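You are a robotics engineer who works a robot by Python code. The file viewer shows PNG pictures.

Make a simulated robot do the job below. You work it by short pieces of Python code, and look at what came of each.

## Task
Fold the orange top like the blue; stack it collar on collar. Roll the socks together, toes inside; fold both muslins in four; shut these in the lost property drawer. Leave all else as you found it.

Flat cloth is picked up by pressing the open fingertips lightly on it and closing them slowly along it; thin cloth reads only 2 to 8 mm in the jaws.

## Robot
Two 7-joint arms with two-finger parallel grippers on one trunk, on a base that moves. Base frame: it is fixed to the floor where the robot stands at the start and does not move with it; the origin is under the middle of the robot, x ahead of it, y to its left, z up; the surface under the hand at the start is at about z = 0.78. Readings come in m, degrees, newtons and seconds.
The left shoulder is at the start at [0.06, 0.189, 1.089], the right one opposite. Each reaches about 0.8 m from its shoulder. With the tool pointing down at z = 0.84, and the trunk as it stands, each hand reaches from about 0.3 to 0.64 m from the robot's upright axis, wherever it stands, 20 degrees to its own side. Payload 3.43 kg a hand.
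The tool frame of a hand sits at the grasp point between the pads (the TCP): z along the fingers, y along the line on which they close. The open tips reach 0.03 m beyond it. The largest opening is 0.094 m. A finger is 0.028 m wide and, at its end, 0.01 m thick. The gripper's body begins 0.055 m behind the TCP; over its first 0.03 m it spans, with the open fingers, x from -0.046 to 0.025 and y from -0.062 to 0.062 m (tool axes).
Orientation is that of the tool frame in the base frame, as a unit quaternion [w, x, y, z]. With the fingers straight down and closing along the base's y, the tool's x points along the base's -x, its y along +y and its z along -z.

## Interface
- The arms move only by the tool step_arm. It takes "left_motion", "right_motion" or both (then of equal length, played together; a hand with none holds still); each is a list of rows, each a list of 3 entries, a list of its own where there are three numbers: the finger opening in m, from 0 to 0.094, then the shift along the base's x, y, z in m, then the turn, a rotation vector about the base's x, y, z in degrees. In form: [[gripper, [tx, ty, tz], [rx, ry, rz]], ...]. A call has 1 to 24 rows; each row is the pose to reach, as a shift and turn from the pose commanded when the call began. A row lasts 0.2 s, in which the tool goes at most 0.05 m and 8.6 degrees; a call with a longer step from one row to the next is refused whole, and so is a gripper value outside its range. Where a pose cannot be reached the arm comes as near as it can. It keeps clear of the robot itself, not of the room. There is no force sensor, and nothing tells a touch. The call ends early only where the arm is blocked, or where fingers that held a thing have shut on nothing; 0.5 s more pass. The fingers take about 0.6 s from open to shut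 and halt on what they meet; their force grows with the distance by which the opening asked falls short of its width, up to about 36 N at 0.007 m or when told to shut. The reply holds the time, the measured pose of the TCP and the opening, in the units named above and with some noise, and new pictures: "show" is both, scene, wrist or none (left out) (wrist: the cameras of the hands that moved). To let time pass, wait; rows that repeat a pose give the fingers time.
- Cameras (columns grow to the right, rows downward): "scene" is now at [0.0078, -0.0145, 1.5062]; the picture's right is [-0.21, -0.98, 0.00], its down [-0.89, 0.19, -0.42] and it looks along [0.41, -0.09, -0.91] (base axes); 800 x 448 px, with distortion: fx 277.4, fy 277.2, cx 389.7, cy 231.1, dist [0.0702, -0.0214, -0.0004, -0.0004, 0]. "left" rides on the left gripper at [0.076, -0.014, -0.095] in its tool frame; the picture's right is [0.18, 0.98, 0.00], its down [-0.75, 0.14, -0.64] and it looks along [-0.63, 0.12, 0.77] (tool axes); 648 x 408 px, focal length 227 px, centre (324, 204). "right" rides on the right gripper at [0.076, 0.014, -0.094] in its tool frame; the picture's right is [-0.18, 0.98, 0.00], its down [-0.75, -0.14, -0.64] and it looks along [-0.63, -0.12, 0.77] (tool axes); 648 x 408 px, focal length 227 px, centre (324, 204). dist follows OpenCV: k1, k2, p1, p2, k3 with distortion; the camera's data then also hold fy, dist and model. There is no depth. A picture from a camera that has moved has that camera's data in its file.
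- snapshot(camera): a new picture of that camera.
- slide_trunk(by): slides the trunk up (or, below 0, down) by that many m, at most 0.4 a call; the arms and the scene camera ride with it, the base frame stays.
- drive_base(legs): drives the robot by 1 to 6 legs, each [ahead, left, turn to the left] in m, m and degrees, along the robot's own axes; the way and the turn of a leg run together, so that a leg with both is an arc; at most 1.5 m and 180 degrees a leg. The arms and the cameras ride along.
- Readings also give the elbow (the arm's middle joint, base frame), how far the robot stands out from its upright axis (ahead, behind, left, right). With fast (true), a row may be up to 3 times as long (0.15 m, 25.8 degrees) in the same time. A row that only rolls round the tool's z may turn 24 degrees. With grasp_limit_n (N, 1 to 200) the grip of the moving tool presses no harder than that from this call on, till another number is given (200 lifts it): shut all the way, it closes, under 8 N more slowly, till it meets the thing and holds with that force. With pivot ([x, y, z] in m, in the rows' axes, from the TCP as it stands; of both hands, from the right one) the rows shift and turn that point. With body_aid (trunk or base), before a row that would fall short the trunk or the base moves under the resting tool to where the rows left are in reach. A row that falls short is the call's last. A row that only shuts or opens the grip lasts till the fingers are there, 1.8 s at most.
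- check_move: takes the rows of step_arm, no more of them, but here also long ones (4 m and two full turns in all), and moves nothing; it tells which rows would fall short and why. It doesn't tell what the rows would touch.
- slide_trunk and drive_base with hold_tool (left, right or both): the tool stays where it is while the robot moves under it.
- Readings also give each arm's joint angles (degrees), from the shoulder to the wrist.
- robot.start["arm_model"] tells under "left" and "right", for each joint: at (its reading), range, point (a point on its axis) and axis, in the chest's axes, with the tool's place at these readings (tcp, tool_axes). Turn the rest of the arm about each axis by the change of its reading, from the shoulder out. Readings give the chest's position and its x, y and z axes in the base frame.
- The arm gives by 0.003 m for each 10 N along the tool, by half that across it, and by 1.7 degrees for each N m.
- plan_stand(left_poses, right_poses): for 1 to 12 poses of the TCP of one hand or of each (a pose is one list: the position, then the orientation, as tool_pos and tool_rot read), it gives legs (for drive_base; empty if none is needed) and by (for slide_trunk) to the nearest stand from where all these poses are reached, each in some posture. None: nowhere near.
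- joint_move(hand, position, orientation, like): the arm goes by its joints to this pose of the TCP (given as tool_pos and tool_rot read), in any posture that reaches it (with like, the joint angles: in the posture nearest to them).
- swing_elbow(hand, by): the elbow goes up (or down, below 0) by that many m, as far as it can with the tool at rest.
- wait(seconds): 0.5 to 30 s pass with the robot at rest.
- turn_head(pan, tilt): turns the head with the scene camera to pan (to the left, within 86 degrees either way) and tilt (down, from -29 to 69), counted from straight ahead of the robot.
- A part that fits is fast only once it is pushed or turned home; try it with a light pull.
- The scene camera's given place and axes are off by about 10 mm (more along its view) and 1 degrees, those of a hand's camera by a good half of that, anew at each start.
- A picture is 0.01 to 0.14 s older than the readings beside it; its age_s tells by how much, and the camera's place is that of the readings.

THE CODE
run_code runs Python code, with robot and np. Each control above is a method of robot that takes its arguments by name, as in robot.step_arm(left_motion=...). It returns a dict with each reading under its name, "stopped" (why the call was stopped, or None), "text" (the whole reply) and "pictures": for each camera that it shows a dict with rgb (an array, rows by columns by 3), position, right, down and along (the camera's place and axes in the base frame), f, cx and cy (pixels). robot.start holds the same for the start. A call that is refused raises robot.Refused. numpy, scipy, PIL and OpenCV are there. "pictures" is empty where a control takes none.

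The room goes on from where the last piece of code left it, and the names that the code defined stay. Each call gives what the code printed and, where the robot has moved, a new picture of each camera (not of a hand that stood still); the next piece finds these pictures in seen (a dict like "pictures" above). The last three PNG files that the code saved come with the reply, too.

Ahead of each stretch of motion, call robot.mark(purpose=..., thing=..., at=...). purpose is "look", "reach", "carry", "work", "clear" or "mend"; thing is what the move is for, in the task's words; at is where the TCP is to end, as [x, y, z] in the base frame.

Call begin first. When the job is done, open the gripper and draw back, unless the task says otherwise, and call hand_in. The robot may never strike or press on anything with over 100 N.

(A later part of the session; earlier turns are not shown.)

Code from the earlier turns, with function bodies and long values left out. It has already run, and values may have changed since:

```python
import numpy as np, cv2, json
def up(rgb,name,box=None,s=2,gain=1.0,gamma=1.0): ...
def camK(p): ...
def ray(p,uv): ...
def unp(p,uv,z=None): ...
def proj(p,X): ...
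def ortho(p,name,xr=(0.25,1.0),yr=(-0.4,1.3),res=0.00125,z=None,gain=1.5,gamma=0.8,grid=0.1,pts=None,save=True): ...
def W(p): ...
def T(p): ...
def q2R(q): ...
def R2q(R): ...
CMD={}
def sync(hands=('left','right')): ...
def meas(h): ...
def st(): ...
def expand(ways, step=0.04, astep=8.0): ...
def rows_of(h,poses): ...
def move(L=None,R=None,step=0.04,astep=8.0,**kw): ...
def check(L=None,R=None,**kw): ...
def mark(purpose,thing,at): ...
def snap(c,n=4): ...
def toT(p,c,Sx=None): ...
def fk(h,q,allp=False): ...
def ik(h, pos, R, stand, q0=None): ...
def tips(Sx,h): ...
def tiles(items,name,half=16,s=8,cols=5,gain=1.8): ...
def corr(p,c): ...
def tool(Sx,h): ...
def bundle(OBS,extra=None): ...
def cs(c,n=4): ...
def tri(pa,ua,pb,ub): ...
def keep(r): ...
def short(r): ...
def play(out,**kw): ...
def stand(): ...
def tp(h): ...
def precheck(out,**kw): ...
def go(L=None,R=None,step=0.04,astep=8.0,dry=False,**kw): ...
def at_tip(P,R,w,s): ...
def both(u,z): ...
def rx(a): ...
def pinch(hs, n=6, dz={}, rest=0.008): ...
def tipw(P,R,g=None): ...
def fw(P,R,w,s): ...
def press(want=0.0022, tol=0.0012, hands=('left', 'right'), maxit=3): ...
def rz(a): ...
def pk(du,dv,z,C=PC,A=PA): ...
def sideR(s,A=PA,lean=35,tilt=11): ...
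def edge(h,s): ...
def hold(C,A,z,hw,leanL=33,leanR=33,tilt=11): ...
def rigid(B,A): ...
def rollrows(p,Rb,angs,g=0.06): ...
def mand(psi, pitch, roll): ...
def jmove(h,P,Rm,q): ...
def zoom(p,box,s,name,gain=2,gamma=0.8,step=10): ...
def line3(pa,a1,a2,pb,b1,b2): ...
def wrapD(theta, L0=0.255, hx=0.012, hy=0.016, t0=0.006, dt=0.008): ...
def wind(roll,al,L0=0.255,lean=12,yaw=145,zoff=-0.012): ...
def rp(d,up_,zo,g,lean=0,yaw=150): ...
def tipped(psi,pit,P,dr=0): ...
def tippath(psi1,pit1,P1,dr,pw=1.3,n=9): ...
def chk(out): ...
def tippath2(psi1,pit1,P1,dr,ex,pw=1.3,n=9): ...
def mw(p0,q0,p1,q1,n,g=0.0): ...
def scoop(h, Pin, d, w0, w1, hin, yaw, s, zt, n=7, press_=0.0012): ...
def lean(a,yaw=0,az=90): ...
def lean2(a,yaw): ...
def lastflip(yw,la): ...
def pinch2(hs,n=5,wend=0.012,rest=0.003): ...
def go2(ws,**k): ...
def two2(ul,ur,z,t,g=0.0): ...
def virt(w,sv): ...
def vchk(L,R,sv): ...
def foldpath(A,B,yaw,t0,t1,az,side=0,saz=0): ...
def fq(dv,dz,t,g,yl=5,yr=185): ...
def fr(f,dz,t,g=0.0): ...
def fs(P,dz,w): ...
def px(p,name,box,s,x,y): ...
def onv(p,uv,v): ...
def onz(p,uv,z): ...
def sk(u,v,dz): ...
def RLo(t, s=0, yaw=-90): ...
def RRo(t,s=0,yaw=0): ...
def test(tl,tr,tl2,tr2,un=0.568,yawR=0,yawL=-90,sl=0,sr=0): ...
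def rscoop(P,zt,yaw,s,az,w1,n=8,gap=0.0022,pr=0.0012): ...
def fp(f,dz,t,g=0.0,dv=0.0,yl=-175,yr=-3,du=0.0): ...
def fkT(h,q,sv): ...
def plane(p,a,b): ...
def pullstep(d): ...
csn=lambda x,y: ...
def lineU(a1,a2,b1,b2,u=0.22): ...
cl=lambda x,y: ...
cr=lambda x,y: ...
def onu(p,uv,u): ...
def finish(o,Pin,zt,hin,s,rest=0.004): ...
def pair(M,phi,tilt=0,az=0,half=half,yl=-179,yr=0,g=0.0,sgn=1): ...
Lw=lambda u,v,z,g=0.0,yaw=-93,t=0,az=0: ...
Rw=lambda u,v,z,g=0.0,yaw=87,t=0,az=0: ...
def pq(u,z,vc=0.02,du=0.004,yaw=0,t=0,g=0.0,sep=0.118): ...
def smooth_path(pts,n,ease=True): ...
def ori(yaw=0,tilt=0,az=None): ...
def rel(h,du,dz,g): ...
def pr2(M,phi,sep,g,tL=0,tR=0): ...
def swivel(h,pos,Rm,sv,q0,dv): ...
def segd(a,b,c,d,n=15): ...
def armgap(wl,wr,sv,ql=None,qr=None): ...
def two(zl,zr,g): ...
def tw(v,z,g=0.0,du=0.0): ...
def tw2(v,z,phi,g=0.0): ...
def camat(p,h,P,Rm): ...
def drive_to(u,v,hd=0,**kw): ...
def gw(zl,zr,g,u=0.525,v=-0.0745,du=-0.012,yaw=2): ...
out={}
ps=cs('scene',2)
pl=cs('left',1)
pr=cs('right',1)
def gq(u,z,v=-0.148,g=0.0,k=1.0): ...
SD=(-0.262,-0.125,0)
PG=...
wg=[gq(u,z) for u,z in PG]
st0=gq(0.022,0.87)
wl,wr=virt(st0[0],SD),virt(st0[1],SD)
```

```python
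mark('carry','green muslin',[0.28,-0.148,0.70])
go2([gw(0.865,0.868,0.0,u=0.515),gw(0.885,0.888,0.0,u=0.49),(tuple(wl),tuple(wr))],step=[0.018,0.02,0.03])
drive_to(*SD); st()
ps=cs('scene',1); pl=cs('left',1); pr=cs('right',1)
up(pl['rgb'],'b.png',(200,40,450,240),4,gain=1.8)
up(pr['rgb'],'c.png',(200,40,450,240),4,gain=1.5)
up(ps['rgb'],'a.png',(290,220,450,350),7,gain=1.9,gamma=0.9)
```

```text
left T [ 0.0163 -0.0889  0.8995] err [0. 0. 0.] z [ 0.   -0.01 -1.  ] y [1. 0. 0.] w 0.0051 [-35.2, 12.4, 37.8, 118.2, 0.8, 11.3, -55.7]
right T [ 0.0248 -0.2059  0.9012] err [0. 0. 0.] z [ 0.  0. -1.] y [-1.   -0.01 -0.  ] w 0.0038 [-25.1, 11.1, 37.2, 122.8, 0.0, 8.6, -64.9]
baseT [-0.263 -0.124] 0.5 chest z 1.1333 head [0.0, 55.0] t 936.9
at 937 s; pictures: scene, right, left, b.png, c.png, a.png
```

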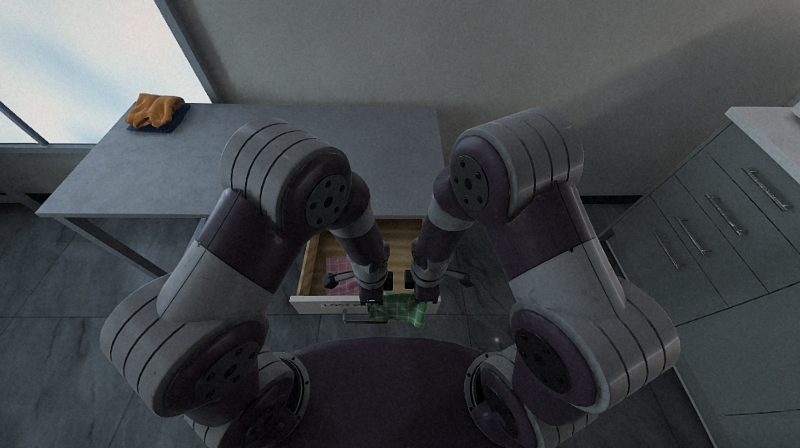

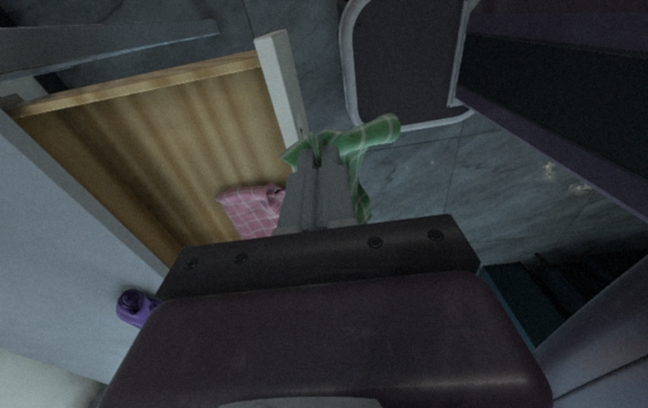

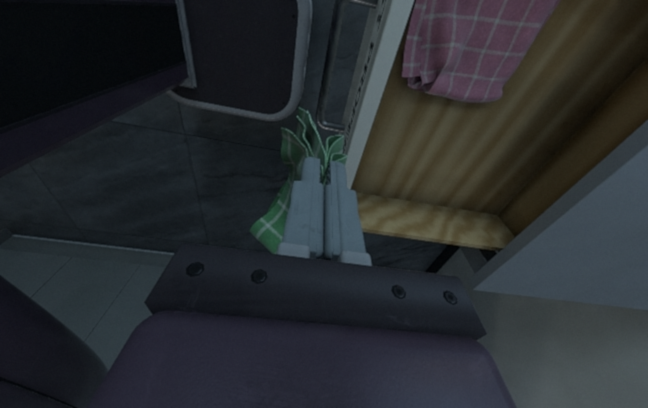

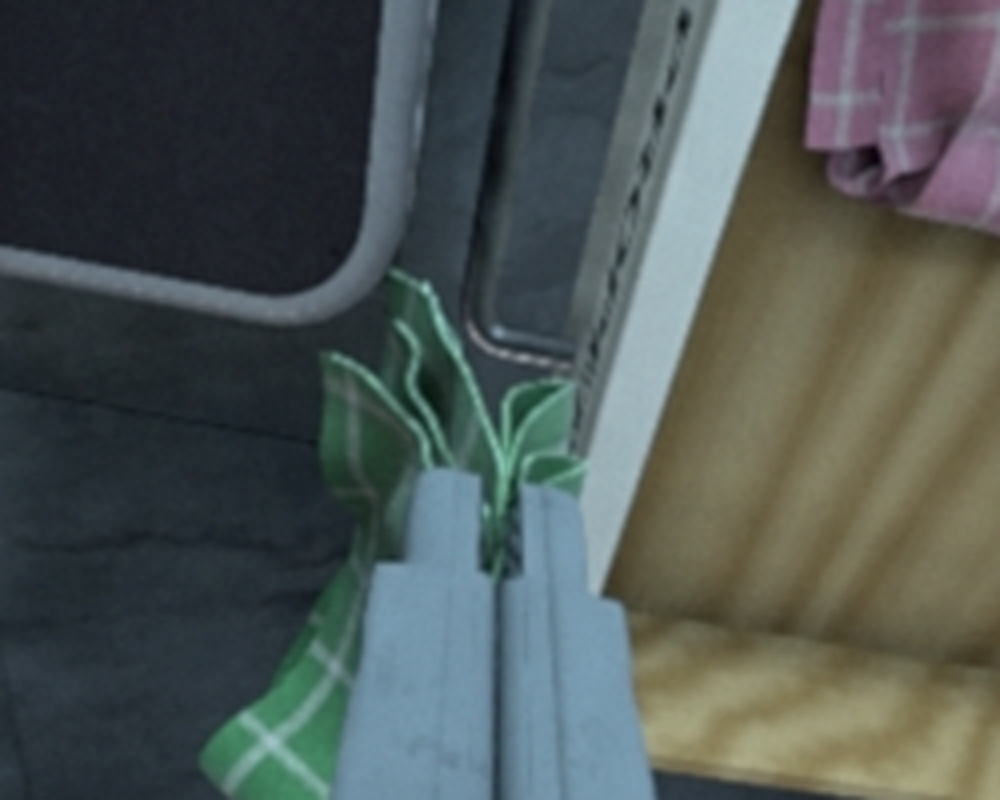

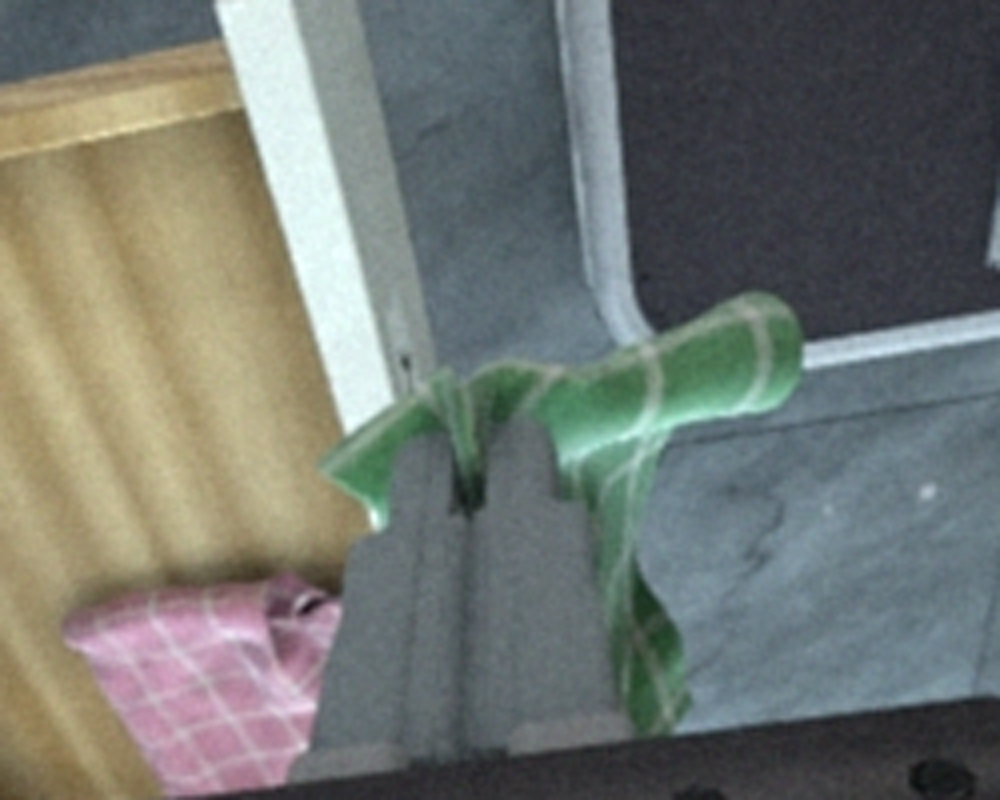

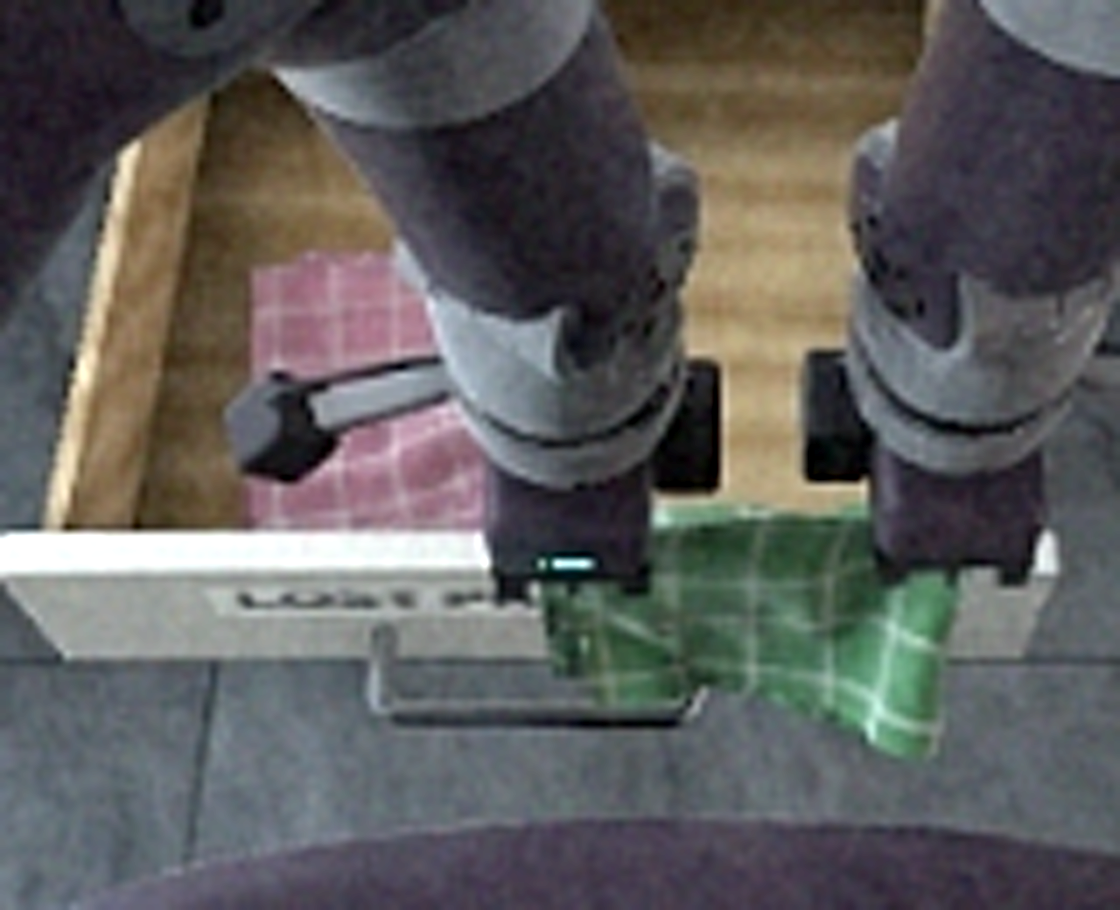

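```python
PG=smooth_path([(0.02,0.87),(0.022,0.815),(0.05,0.795),(0.085,0.788),(0.108,0.77),(0.125,0.745),(0.14,0.72),(0.16,0.698),(0.20,0.687),(0.25,0.685),(0.28,0.684)],22)
go2([gq(u,z) for u,z in PG],step=0.048); st()
ps=cs('scene',1); pl=cs('left',1); pr=cs('right',1)
up(pl['rgb'],'b.png',(160,60,430,260),4,gain=2.0)
up(pr['rgb'],'c.png',(220,60,490,260),4,gain=1.7)
up(ps['rgb'],'a.png',(300,210,440,320),7,gain=1.9,gamma=0.9)
```

```text
left T [ 0.2748 -0.0896  0.7133] err [-1.2 -0.4  0.3] z [ 0. -0. -1.] y [1. 0. 0.] w 0.0051 [-18.2, 78.8, 16.0, 48.0, 0.2, 37.0, -72.2]
right T [ 0.2821 -0.2067  0.7157] err [-1.9  0.1  0.7] z [ 0.01  0.   -1.  ] y [-1.    0.   -0.01] w 0.0038 [-12.1, 74.4, 22.6, 47.0, -0.2, 35.5, -77.3]
baseT [-0.263 -0.124] 0.5 chest z 1.1316 head [0.0, 55.0] t 942.3
at 942 s; pictures: scene, right, left, b.png, c.png, a.png
```

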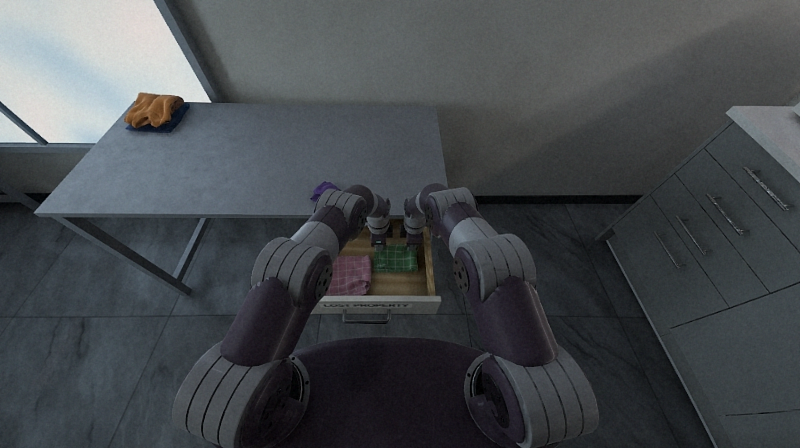

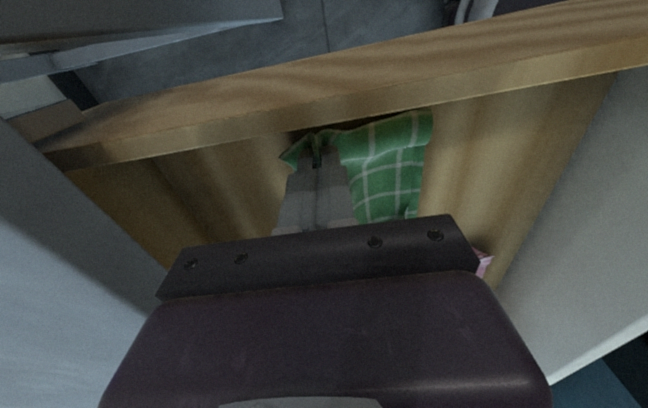

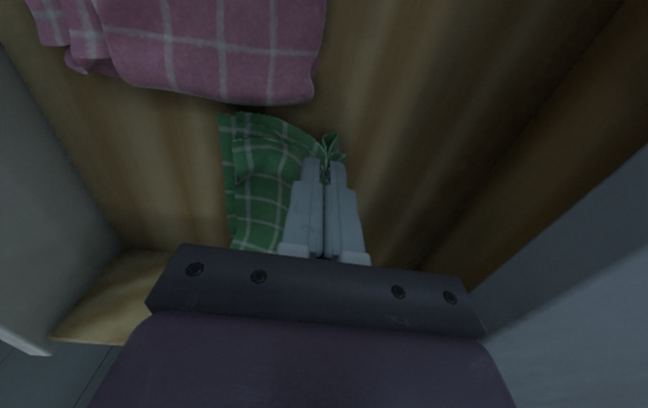

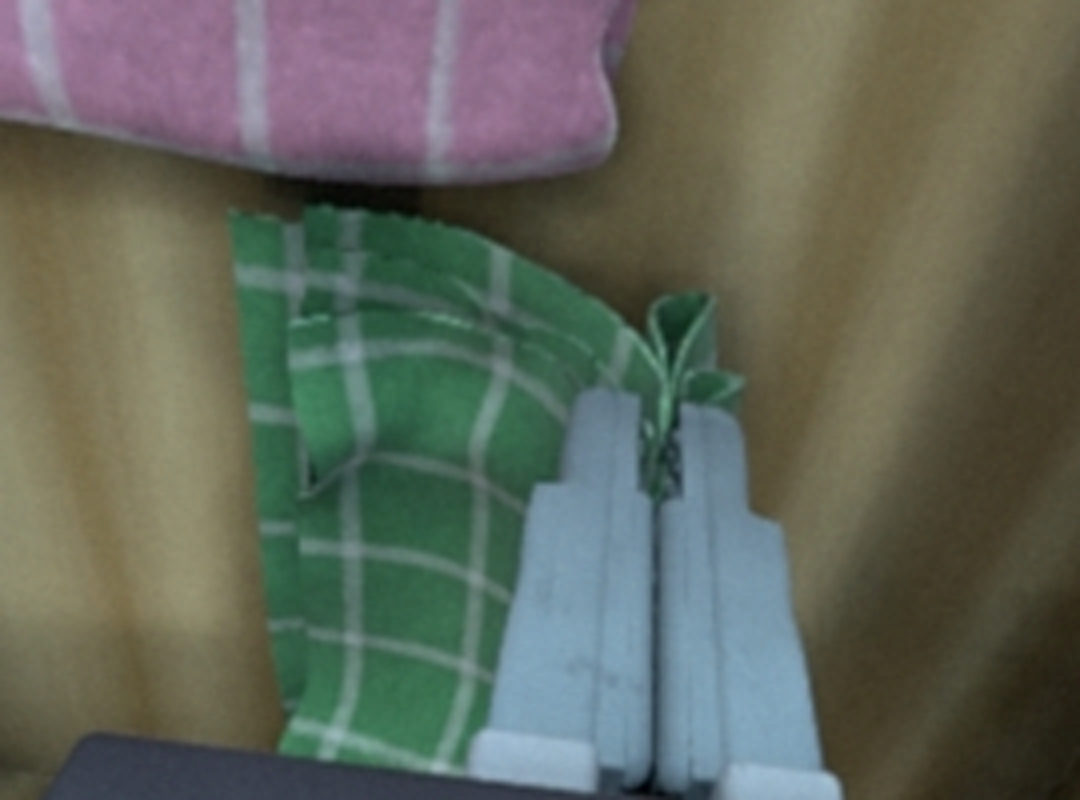

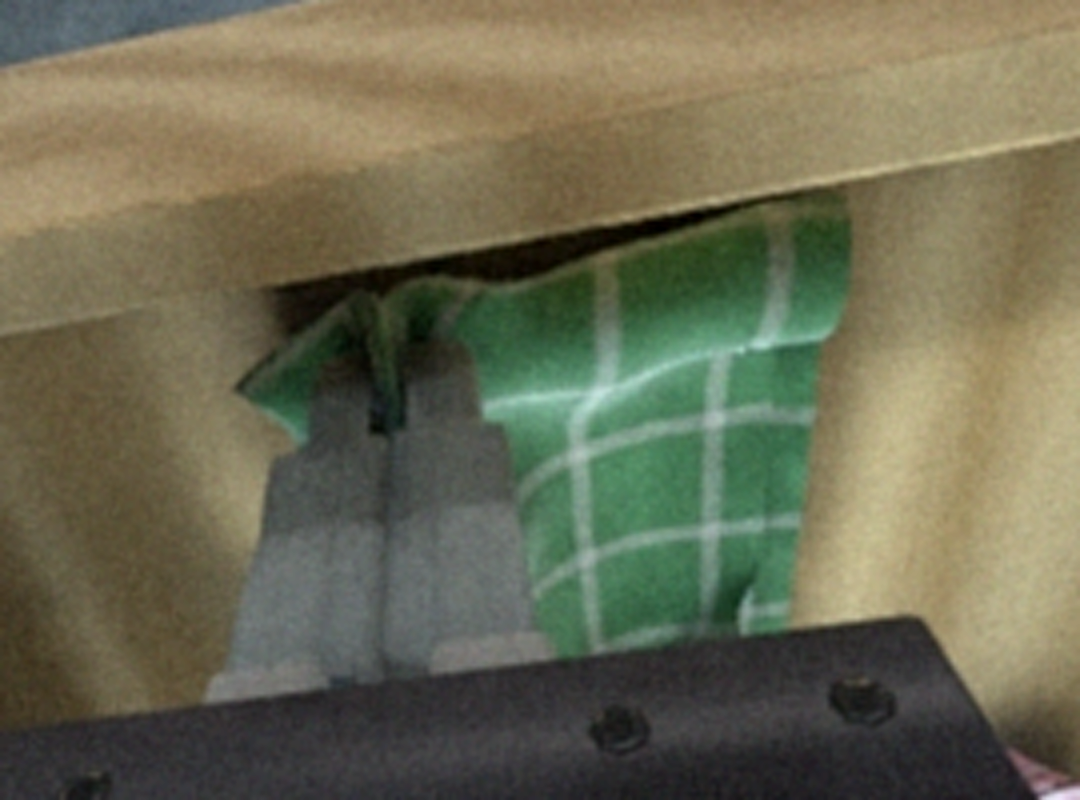

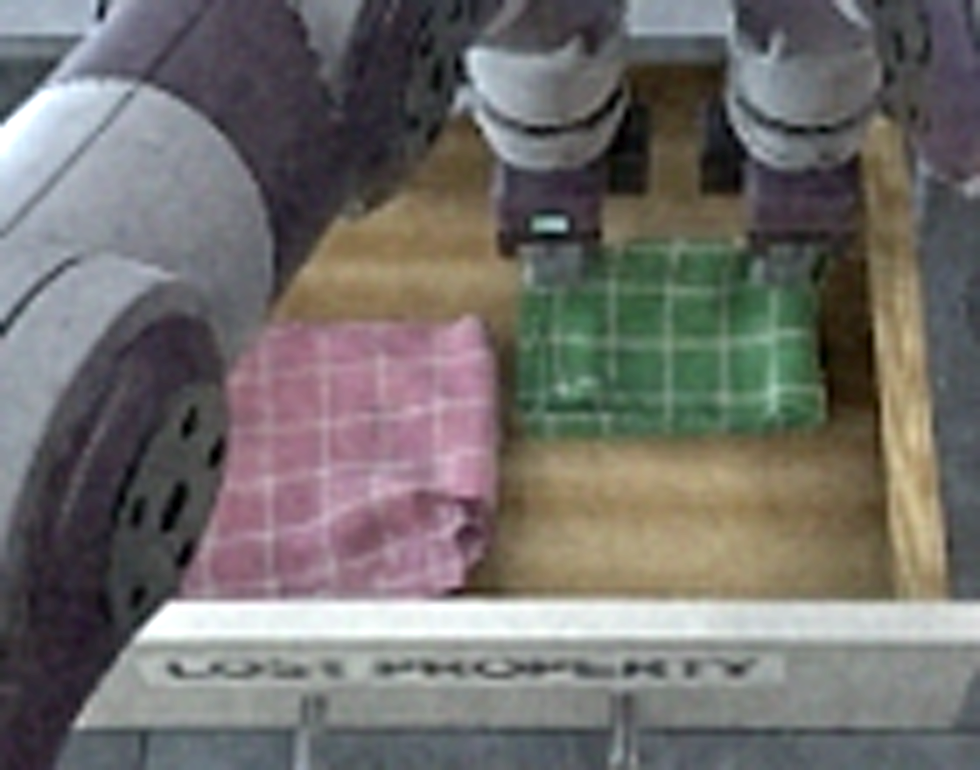

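```python
mark('carry','green muslin',[0.268,-0.148,0.683])
go2([gq(0.274,0.672),gq(0.268,0.66),gq(0.268,0.652)],step=0.006)
press(0.0018); st()
pl=cs('left',1); up(pl['rgb'],'a.png',(160,60,430,260),4,gain=2.0)
mark('clear','green muslin',[0.26,-0.148,0.76])
out={h:[[CMD[h][0]+[0,0,0.00005*(j%2)],CMD[h][1],gj] for j,gj in enumerate([0.016,0.026,0.036,0.046,0.056])] for h in('left','right')}
play(out); st()
go2([gq(0.268,0.672,g=0.056),gq(0.255,0.735,g=0.056)],step=[0.01,0.03])
ps=cs('scene',2); pl=cs('left',2); pr=cs('right',2)
up(pl['rgb'],'b.png',(160,60,480,280),4,gain=2.0)
ortho(ps,'c.png',xr=(0.06,0.36),yr=(-0.27,0.16),res=0.0004,z=0.655,gain=2.0,grid=0.05)
```

```text
press {'left': (np.float64(0.6807), np.float64(2.7)), 'right': (np.float64(0.69), np.float64(2.5))}
left T [ 0.2625 -0.0894  0.6807] err [-1.5 -0.2  2.7] z [ 0. -0. -1.] y [1. 0. 0.] w 0.0051 [-18.6, 83.4, 16.3, 45.7, 0.3, 34.4, -71.8]
right T [ 0.271  -0.2057  0.69  ] err [-1.   1.1  2.5] z [ 0.01  0.   -1.  ] y [-1.   -0.   -0.01] w 0.0038 [-12.4, 77.6, 23.0, 45.8, 0.1, 33.0, -77.2]
baseT [-0.263 -0.124] 0.5 chest z 1.1318 head [0.0, 55.0] t 945.3
left T [ 0.263  -0.0897  0.6803] err [-1.  -0.5  2.3] z [ 0.  0. -1.] y [1. 0. 0.] w 0.0551 [-18.8, 83.6, 16.2, 45.5, -0.4, 34.6, -71.3]
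right T [ 0.2701 -0.2069  0.688 ] err [-1.9 -0.1  0.5] z [ 0. -0. -1.] y [-1.  0. -0.] w 0.0559 [-12.4, 78.0, 22.9, 45.6, -0.3, 33.2, -76.9]
baseT [-0.263 -0.124] 0.5 chest z 1.1318 head [0.0, 55.0] t 947.5
at 949 s; pictures: scene, right, left, a.png, b.png, c.png
```

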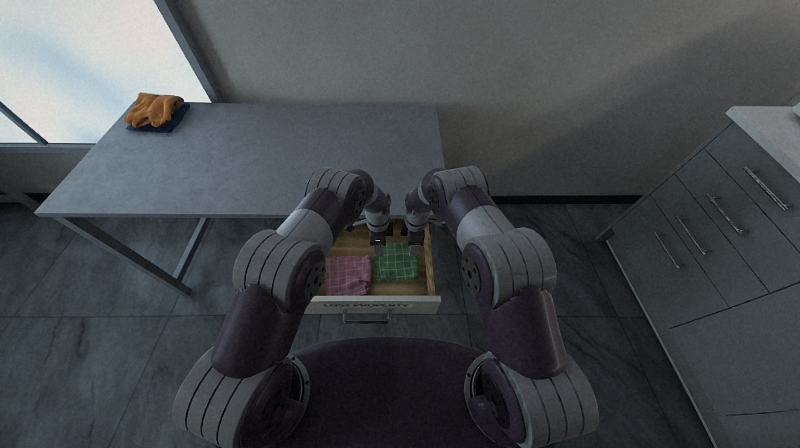

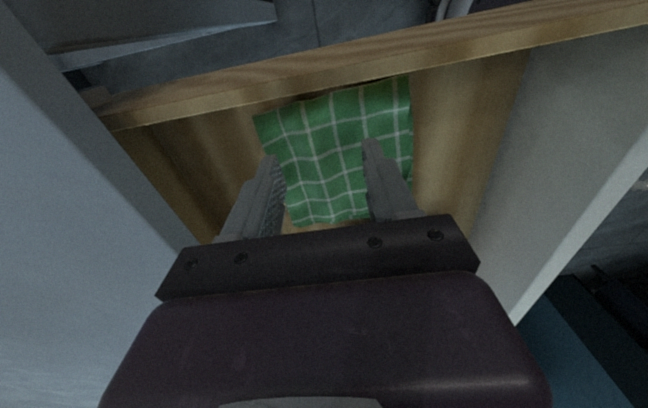

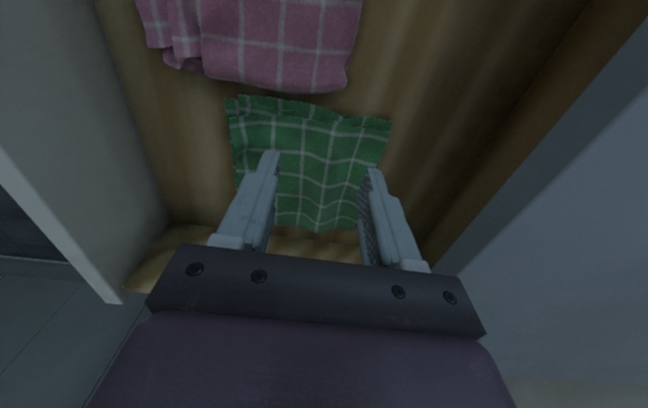

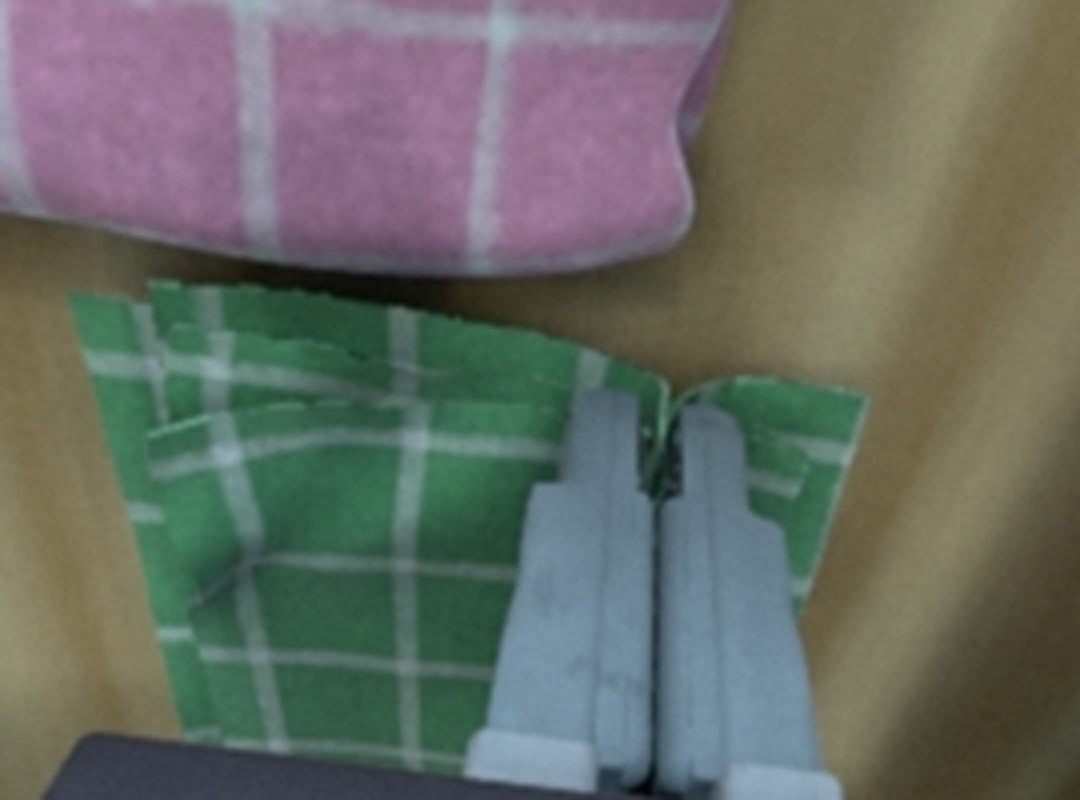

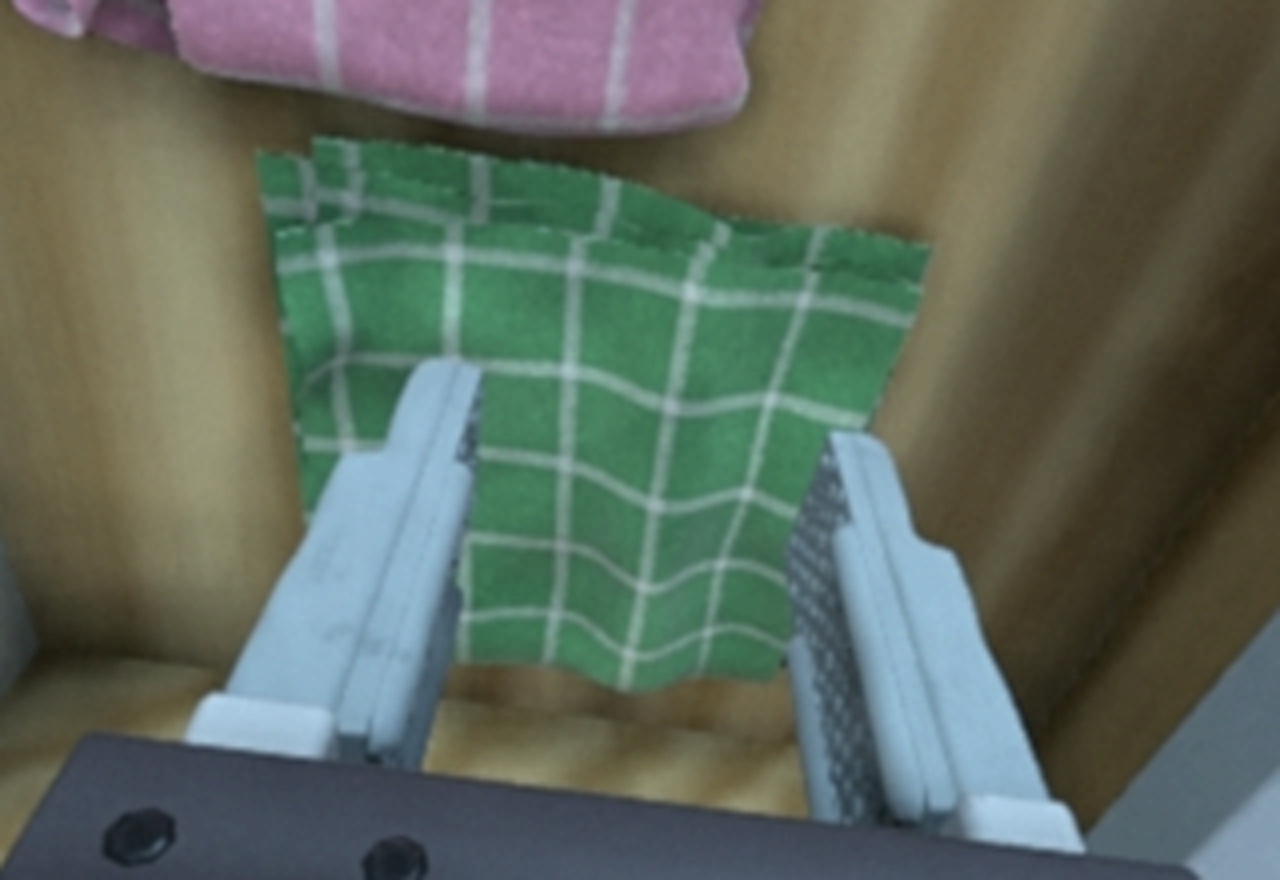

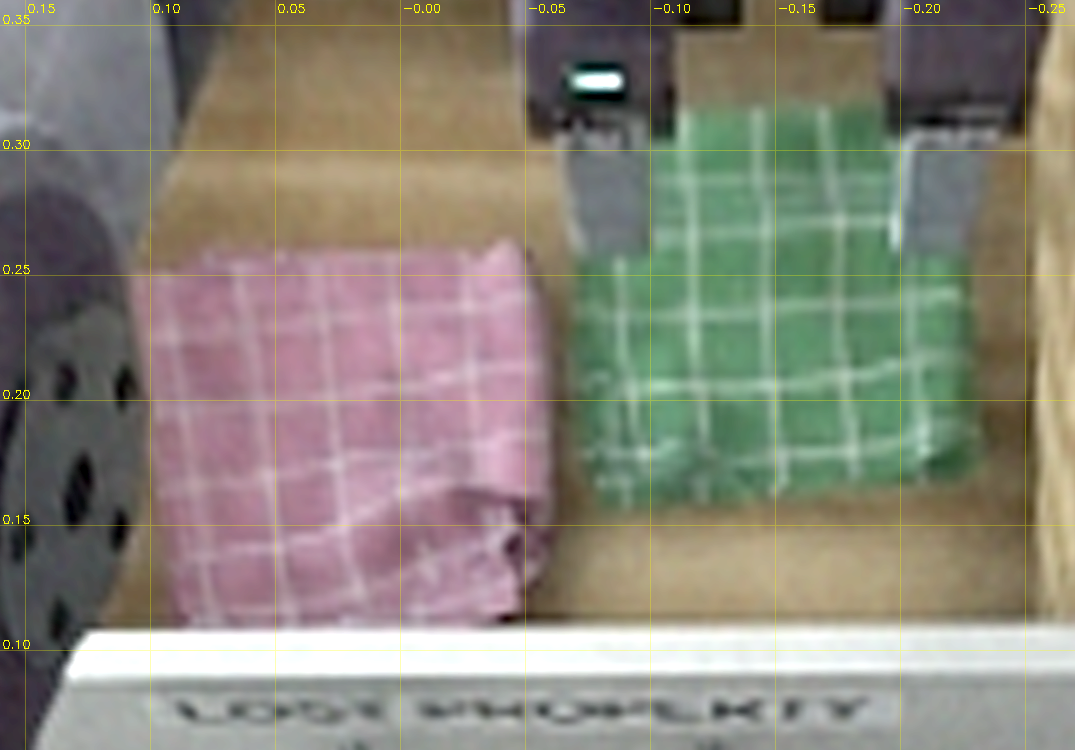

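```python
SS=(-0.11,0.02,0)
pre=tipw([0.415,0.075,0.86],ori(55,20,35),0.09)
gr=tipw([0.45,0.10,0.781],ori(55,20,35),0.09)
dr=tipw([0.315,0.04,0.655],ori(10,20,25),0.05)
lrest=tipw([0.26,0.33,0.93],ori(-50),0.056)
s3=np.r_[SS,stand()[3]]
q=None
for w in(pre,gr,tipw([0.40,0.08,0.86],ori(45,20,33),0.05),tipw([0.28,0.04,0.80],ori(15,20,28),0.05),tipw([0.285,0.04,0.70],ori(10,20,27),0.05),dr):
    q,e1,e2=ik('right',w[0],w[1],s3,q); print(q.round(0),round(e1,1),round(e2,1))
wl,wr=virt(lrest,SS),virt(pre,SS); print(wl[0],wr[0])
up1=gq(0.25,0.80,g=0.06)
print(go2([up1,(tuple(wl),tuple(wr))],dry=True,astep=8.4))
```

```text
[-27.  37.  32.  75.  11.  16. -38.] 0.0 0.0
[-27.  58.  25.  60.   9.  17. -36.] 0.0 0.0
[-28.  43.  19.  88.   9.  11. -25.] 0.0 0.0
[-34.  28.  46.  99.   9. -12.  10.] 0.0 0.0
[-34.  49.  45.  86.   6. -20.  17.] 0.0 0.0
[-31.  62.  39.  76.   7. -17.  14.] 0.0 0.0
[0.10416258 0.18914029 0.96      ] [ 0.25302863 -0.07045575  0.88819078]
ok
True
at 949 s; pictures: scene
```

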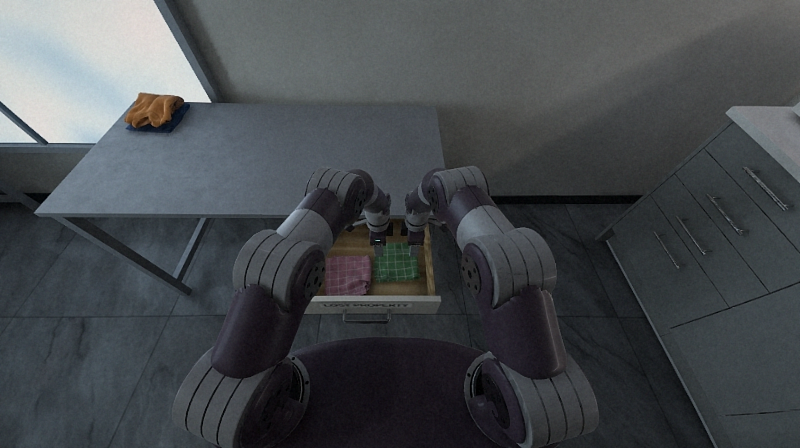

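```python
mark('reach','socks',[0.45,0.10,0.81])
go2([up1,(tuple(wl),tuple(wr))],astep=8.4)
drive_to(*SS); st()
ps=cs('scene',4); pl=cs('left',3); pr=cs('right',3)
ortho(pr,'a.png',xr=(0.36,0.56),yr=(0.0,0.22),res=0.00025,z=0.79,gain=2.2,grid=0.05)
ortho(pl,'b.png',xr=(0.36,0.56),yr=(0.0,0.22),res=0.00025,z=0.79,gain=2.5,grid=0.05)
ortho(ps,'c.png',xr=(0.36,0.56),yr=(0.0,0.22),res=0.00025,z=0.79,gain=2.5,grid=0.05)
```

```text
left T [0.2598 0.3329 0.9602] err [0. 0. 0.] z [ 0.  0. -1.] y [0.76 0.65 0.  ] w 0.0567 [21.7, 11.3, 30.9, 107.5, -0.1, 30.2, -71.5]
right T [0.4061 0.0721 0.8893] err [0. 0. 0.] z [ 0.28  0.2  -0.94] y [-0.81  0.58 -0.12] w 0.0899 [-26.6, 37.2, 32.1, 75.1, 10.6, 15.8, -38.3]
baseT [-0.11   0.023] 0.0 chest z 1.1319 head [0.0, 55.0] t 954.9
at 955 s; pictures: scene, right, left, a.png, b.png, c.png
```

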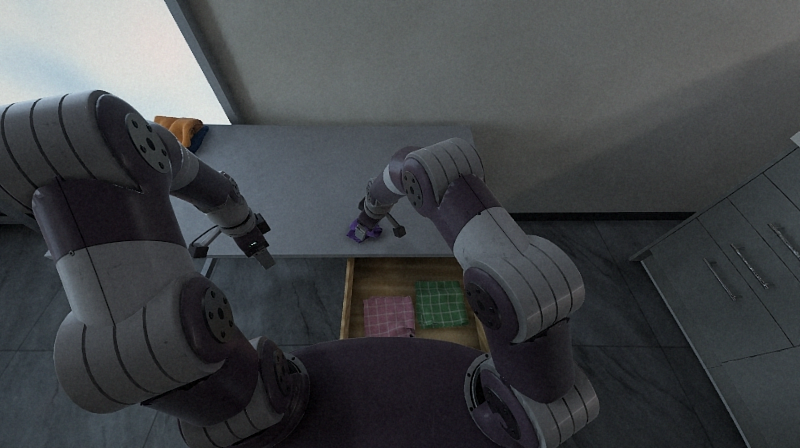

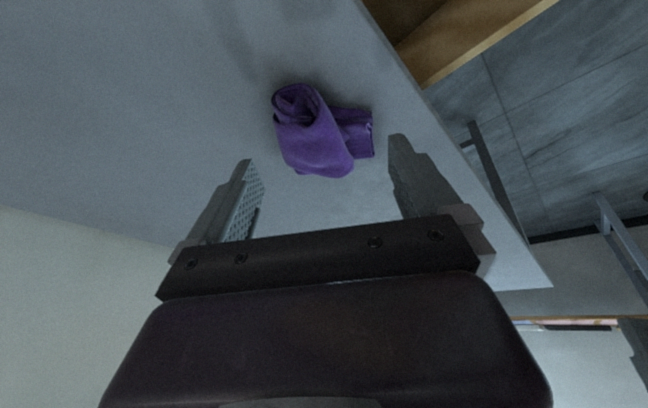

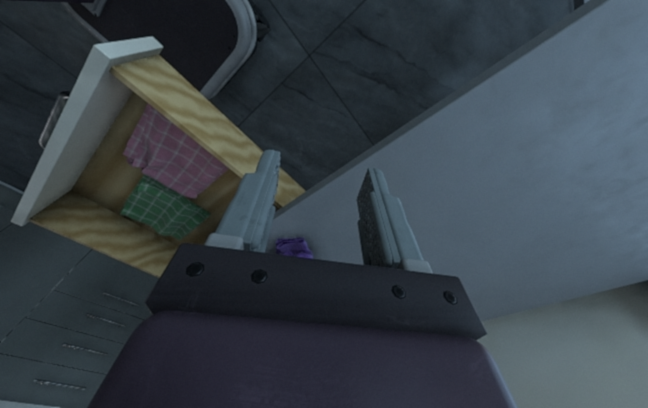

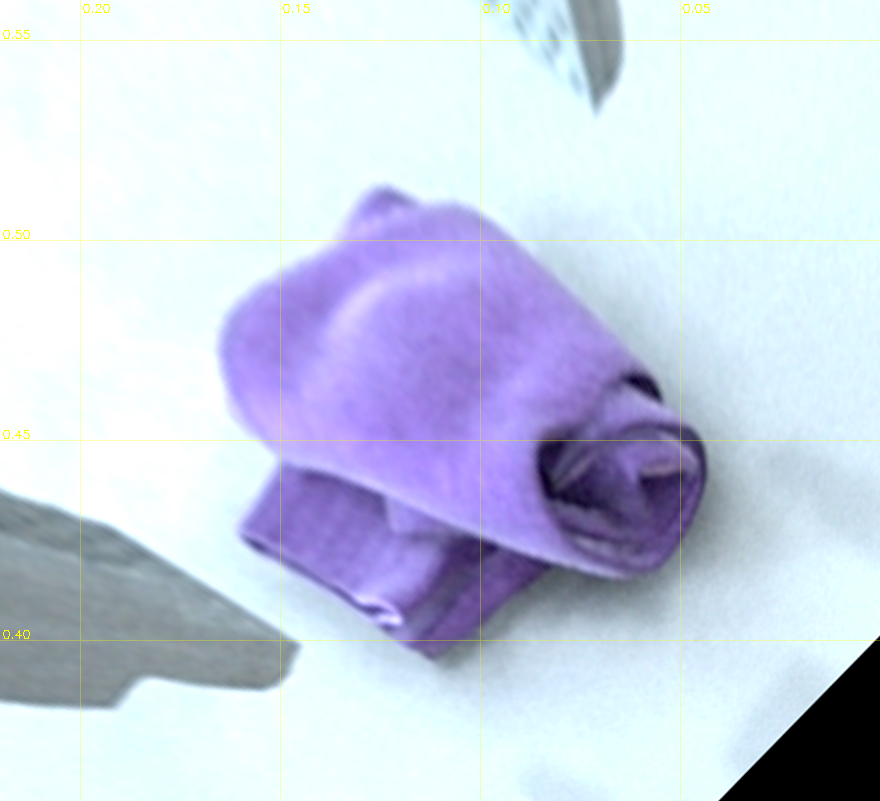

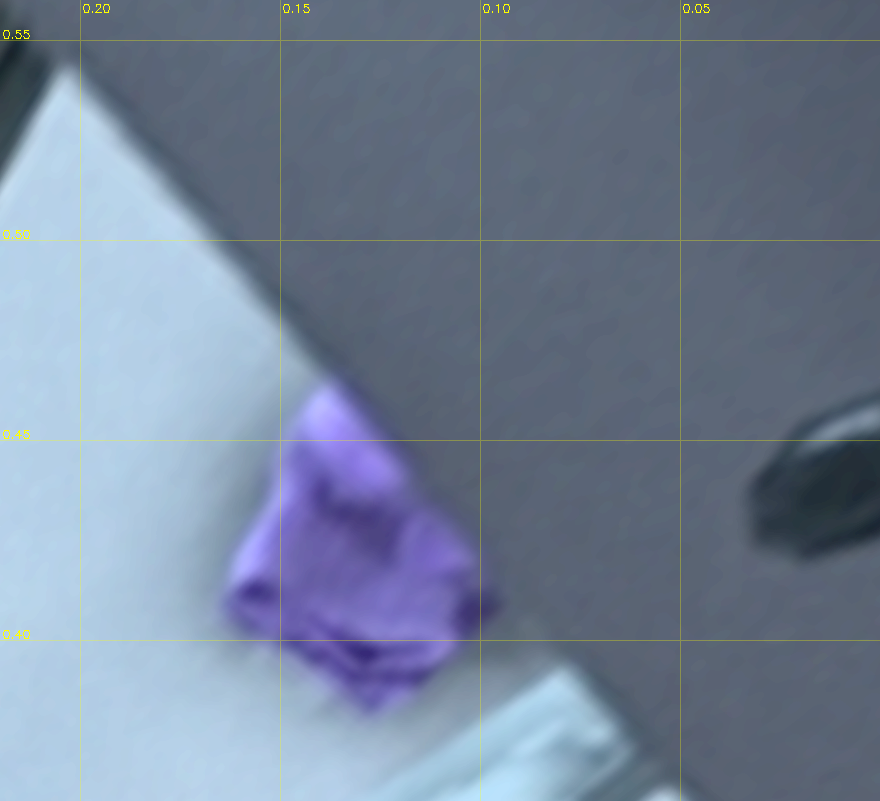

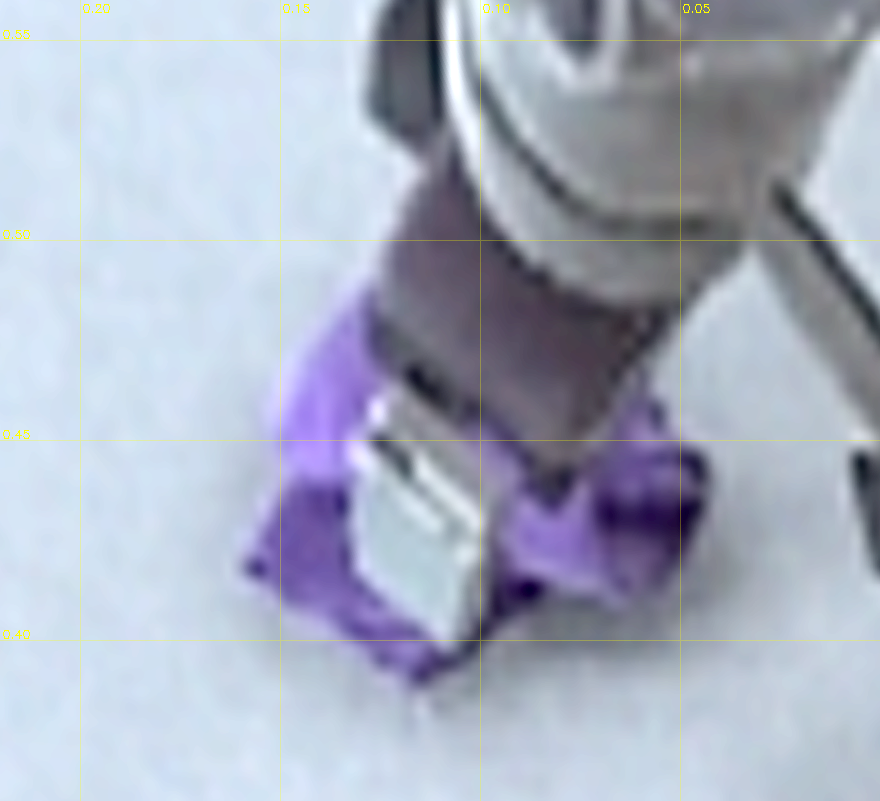

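```python
nn=np.array([np.cos(np.radians(145)),np.sin(np.radians(145)),0]); aa=np.array([np.cos(np.radians(55)),np.sin(np.radians(55)),0])
def sk(n_,a_,z,g,t=15): return tipw(n_*nn+a_*aa+[0,0,z],ori(55,t,55),g)
go(R=[sk(-0.304,0.338,0.815,0.094)],step=0.02); st()
pr=cs('right',3)
up(pr['rgb'],'a.png',(200,40,460,240),4,gain=1.8)
for z,nm in((0.781,'b.png'),(0.795,'c.png')):
    tipsP=[(-0.304+s*0.047)*nn+a*aa for s in(-1,1) for a in(0.335,0.349,0.363)]
    ortho(pr,nm,xr=(0.36,0.56),yr=(0.0,0.22),res=0.00025,z=z,gain=1.8,grid=0.05,pts=tipsP)
```

```text
left T [0.2602 0.3334 0.9601] err [ 0.4  0.5 -0.1] z [ 0.  0. -1.] y [0.76 0.65 0.  ] w 0.0567 [21.7, 11.3, 30.9, 107.5, -0.1, 30.2, -71.5]
right T [0.4392 0.0962 0.8434] err [ 0.8  0.1 -0.6] z [ 0.15  0.21 -0.97] y [-0.82  0.58 -0.01] w 0.0929 [-25.8, 56.2, 23.3, 57.0, 13.5, 31.0, -39.9]
baseT [-0.11   0.023] 0.0 chest z 1.1318 head [0.0, 55.0] t 956.7
at 957 s; pictures: scene, right, a.png, b.png, c.png
```

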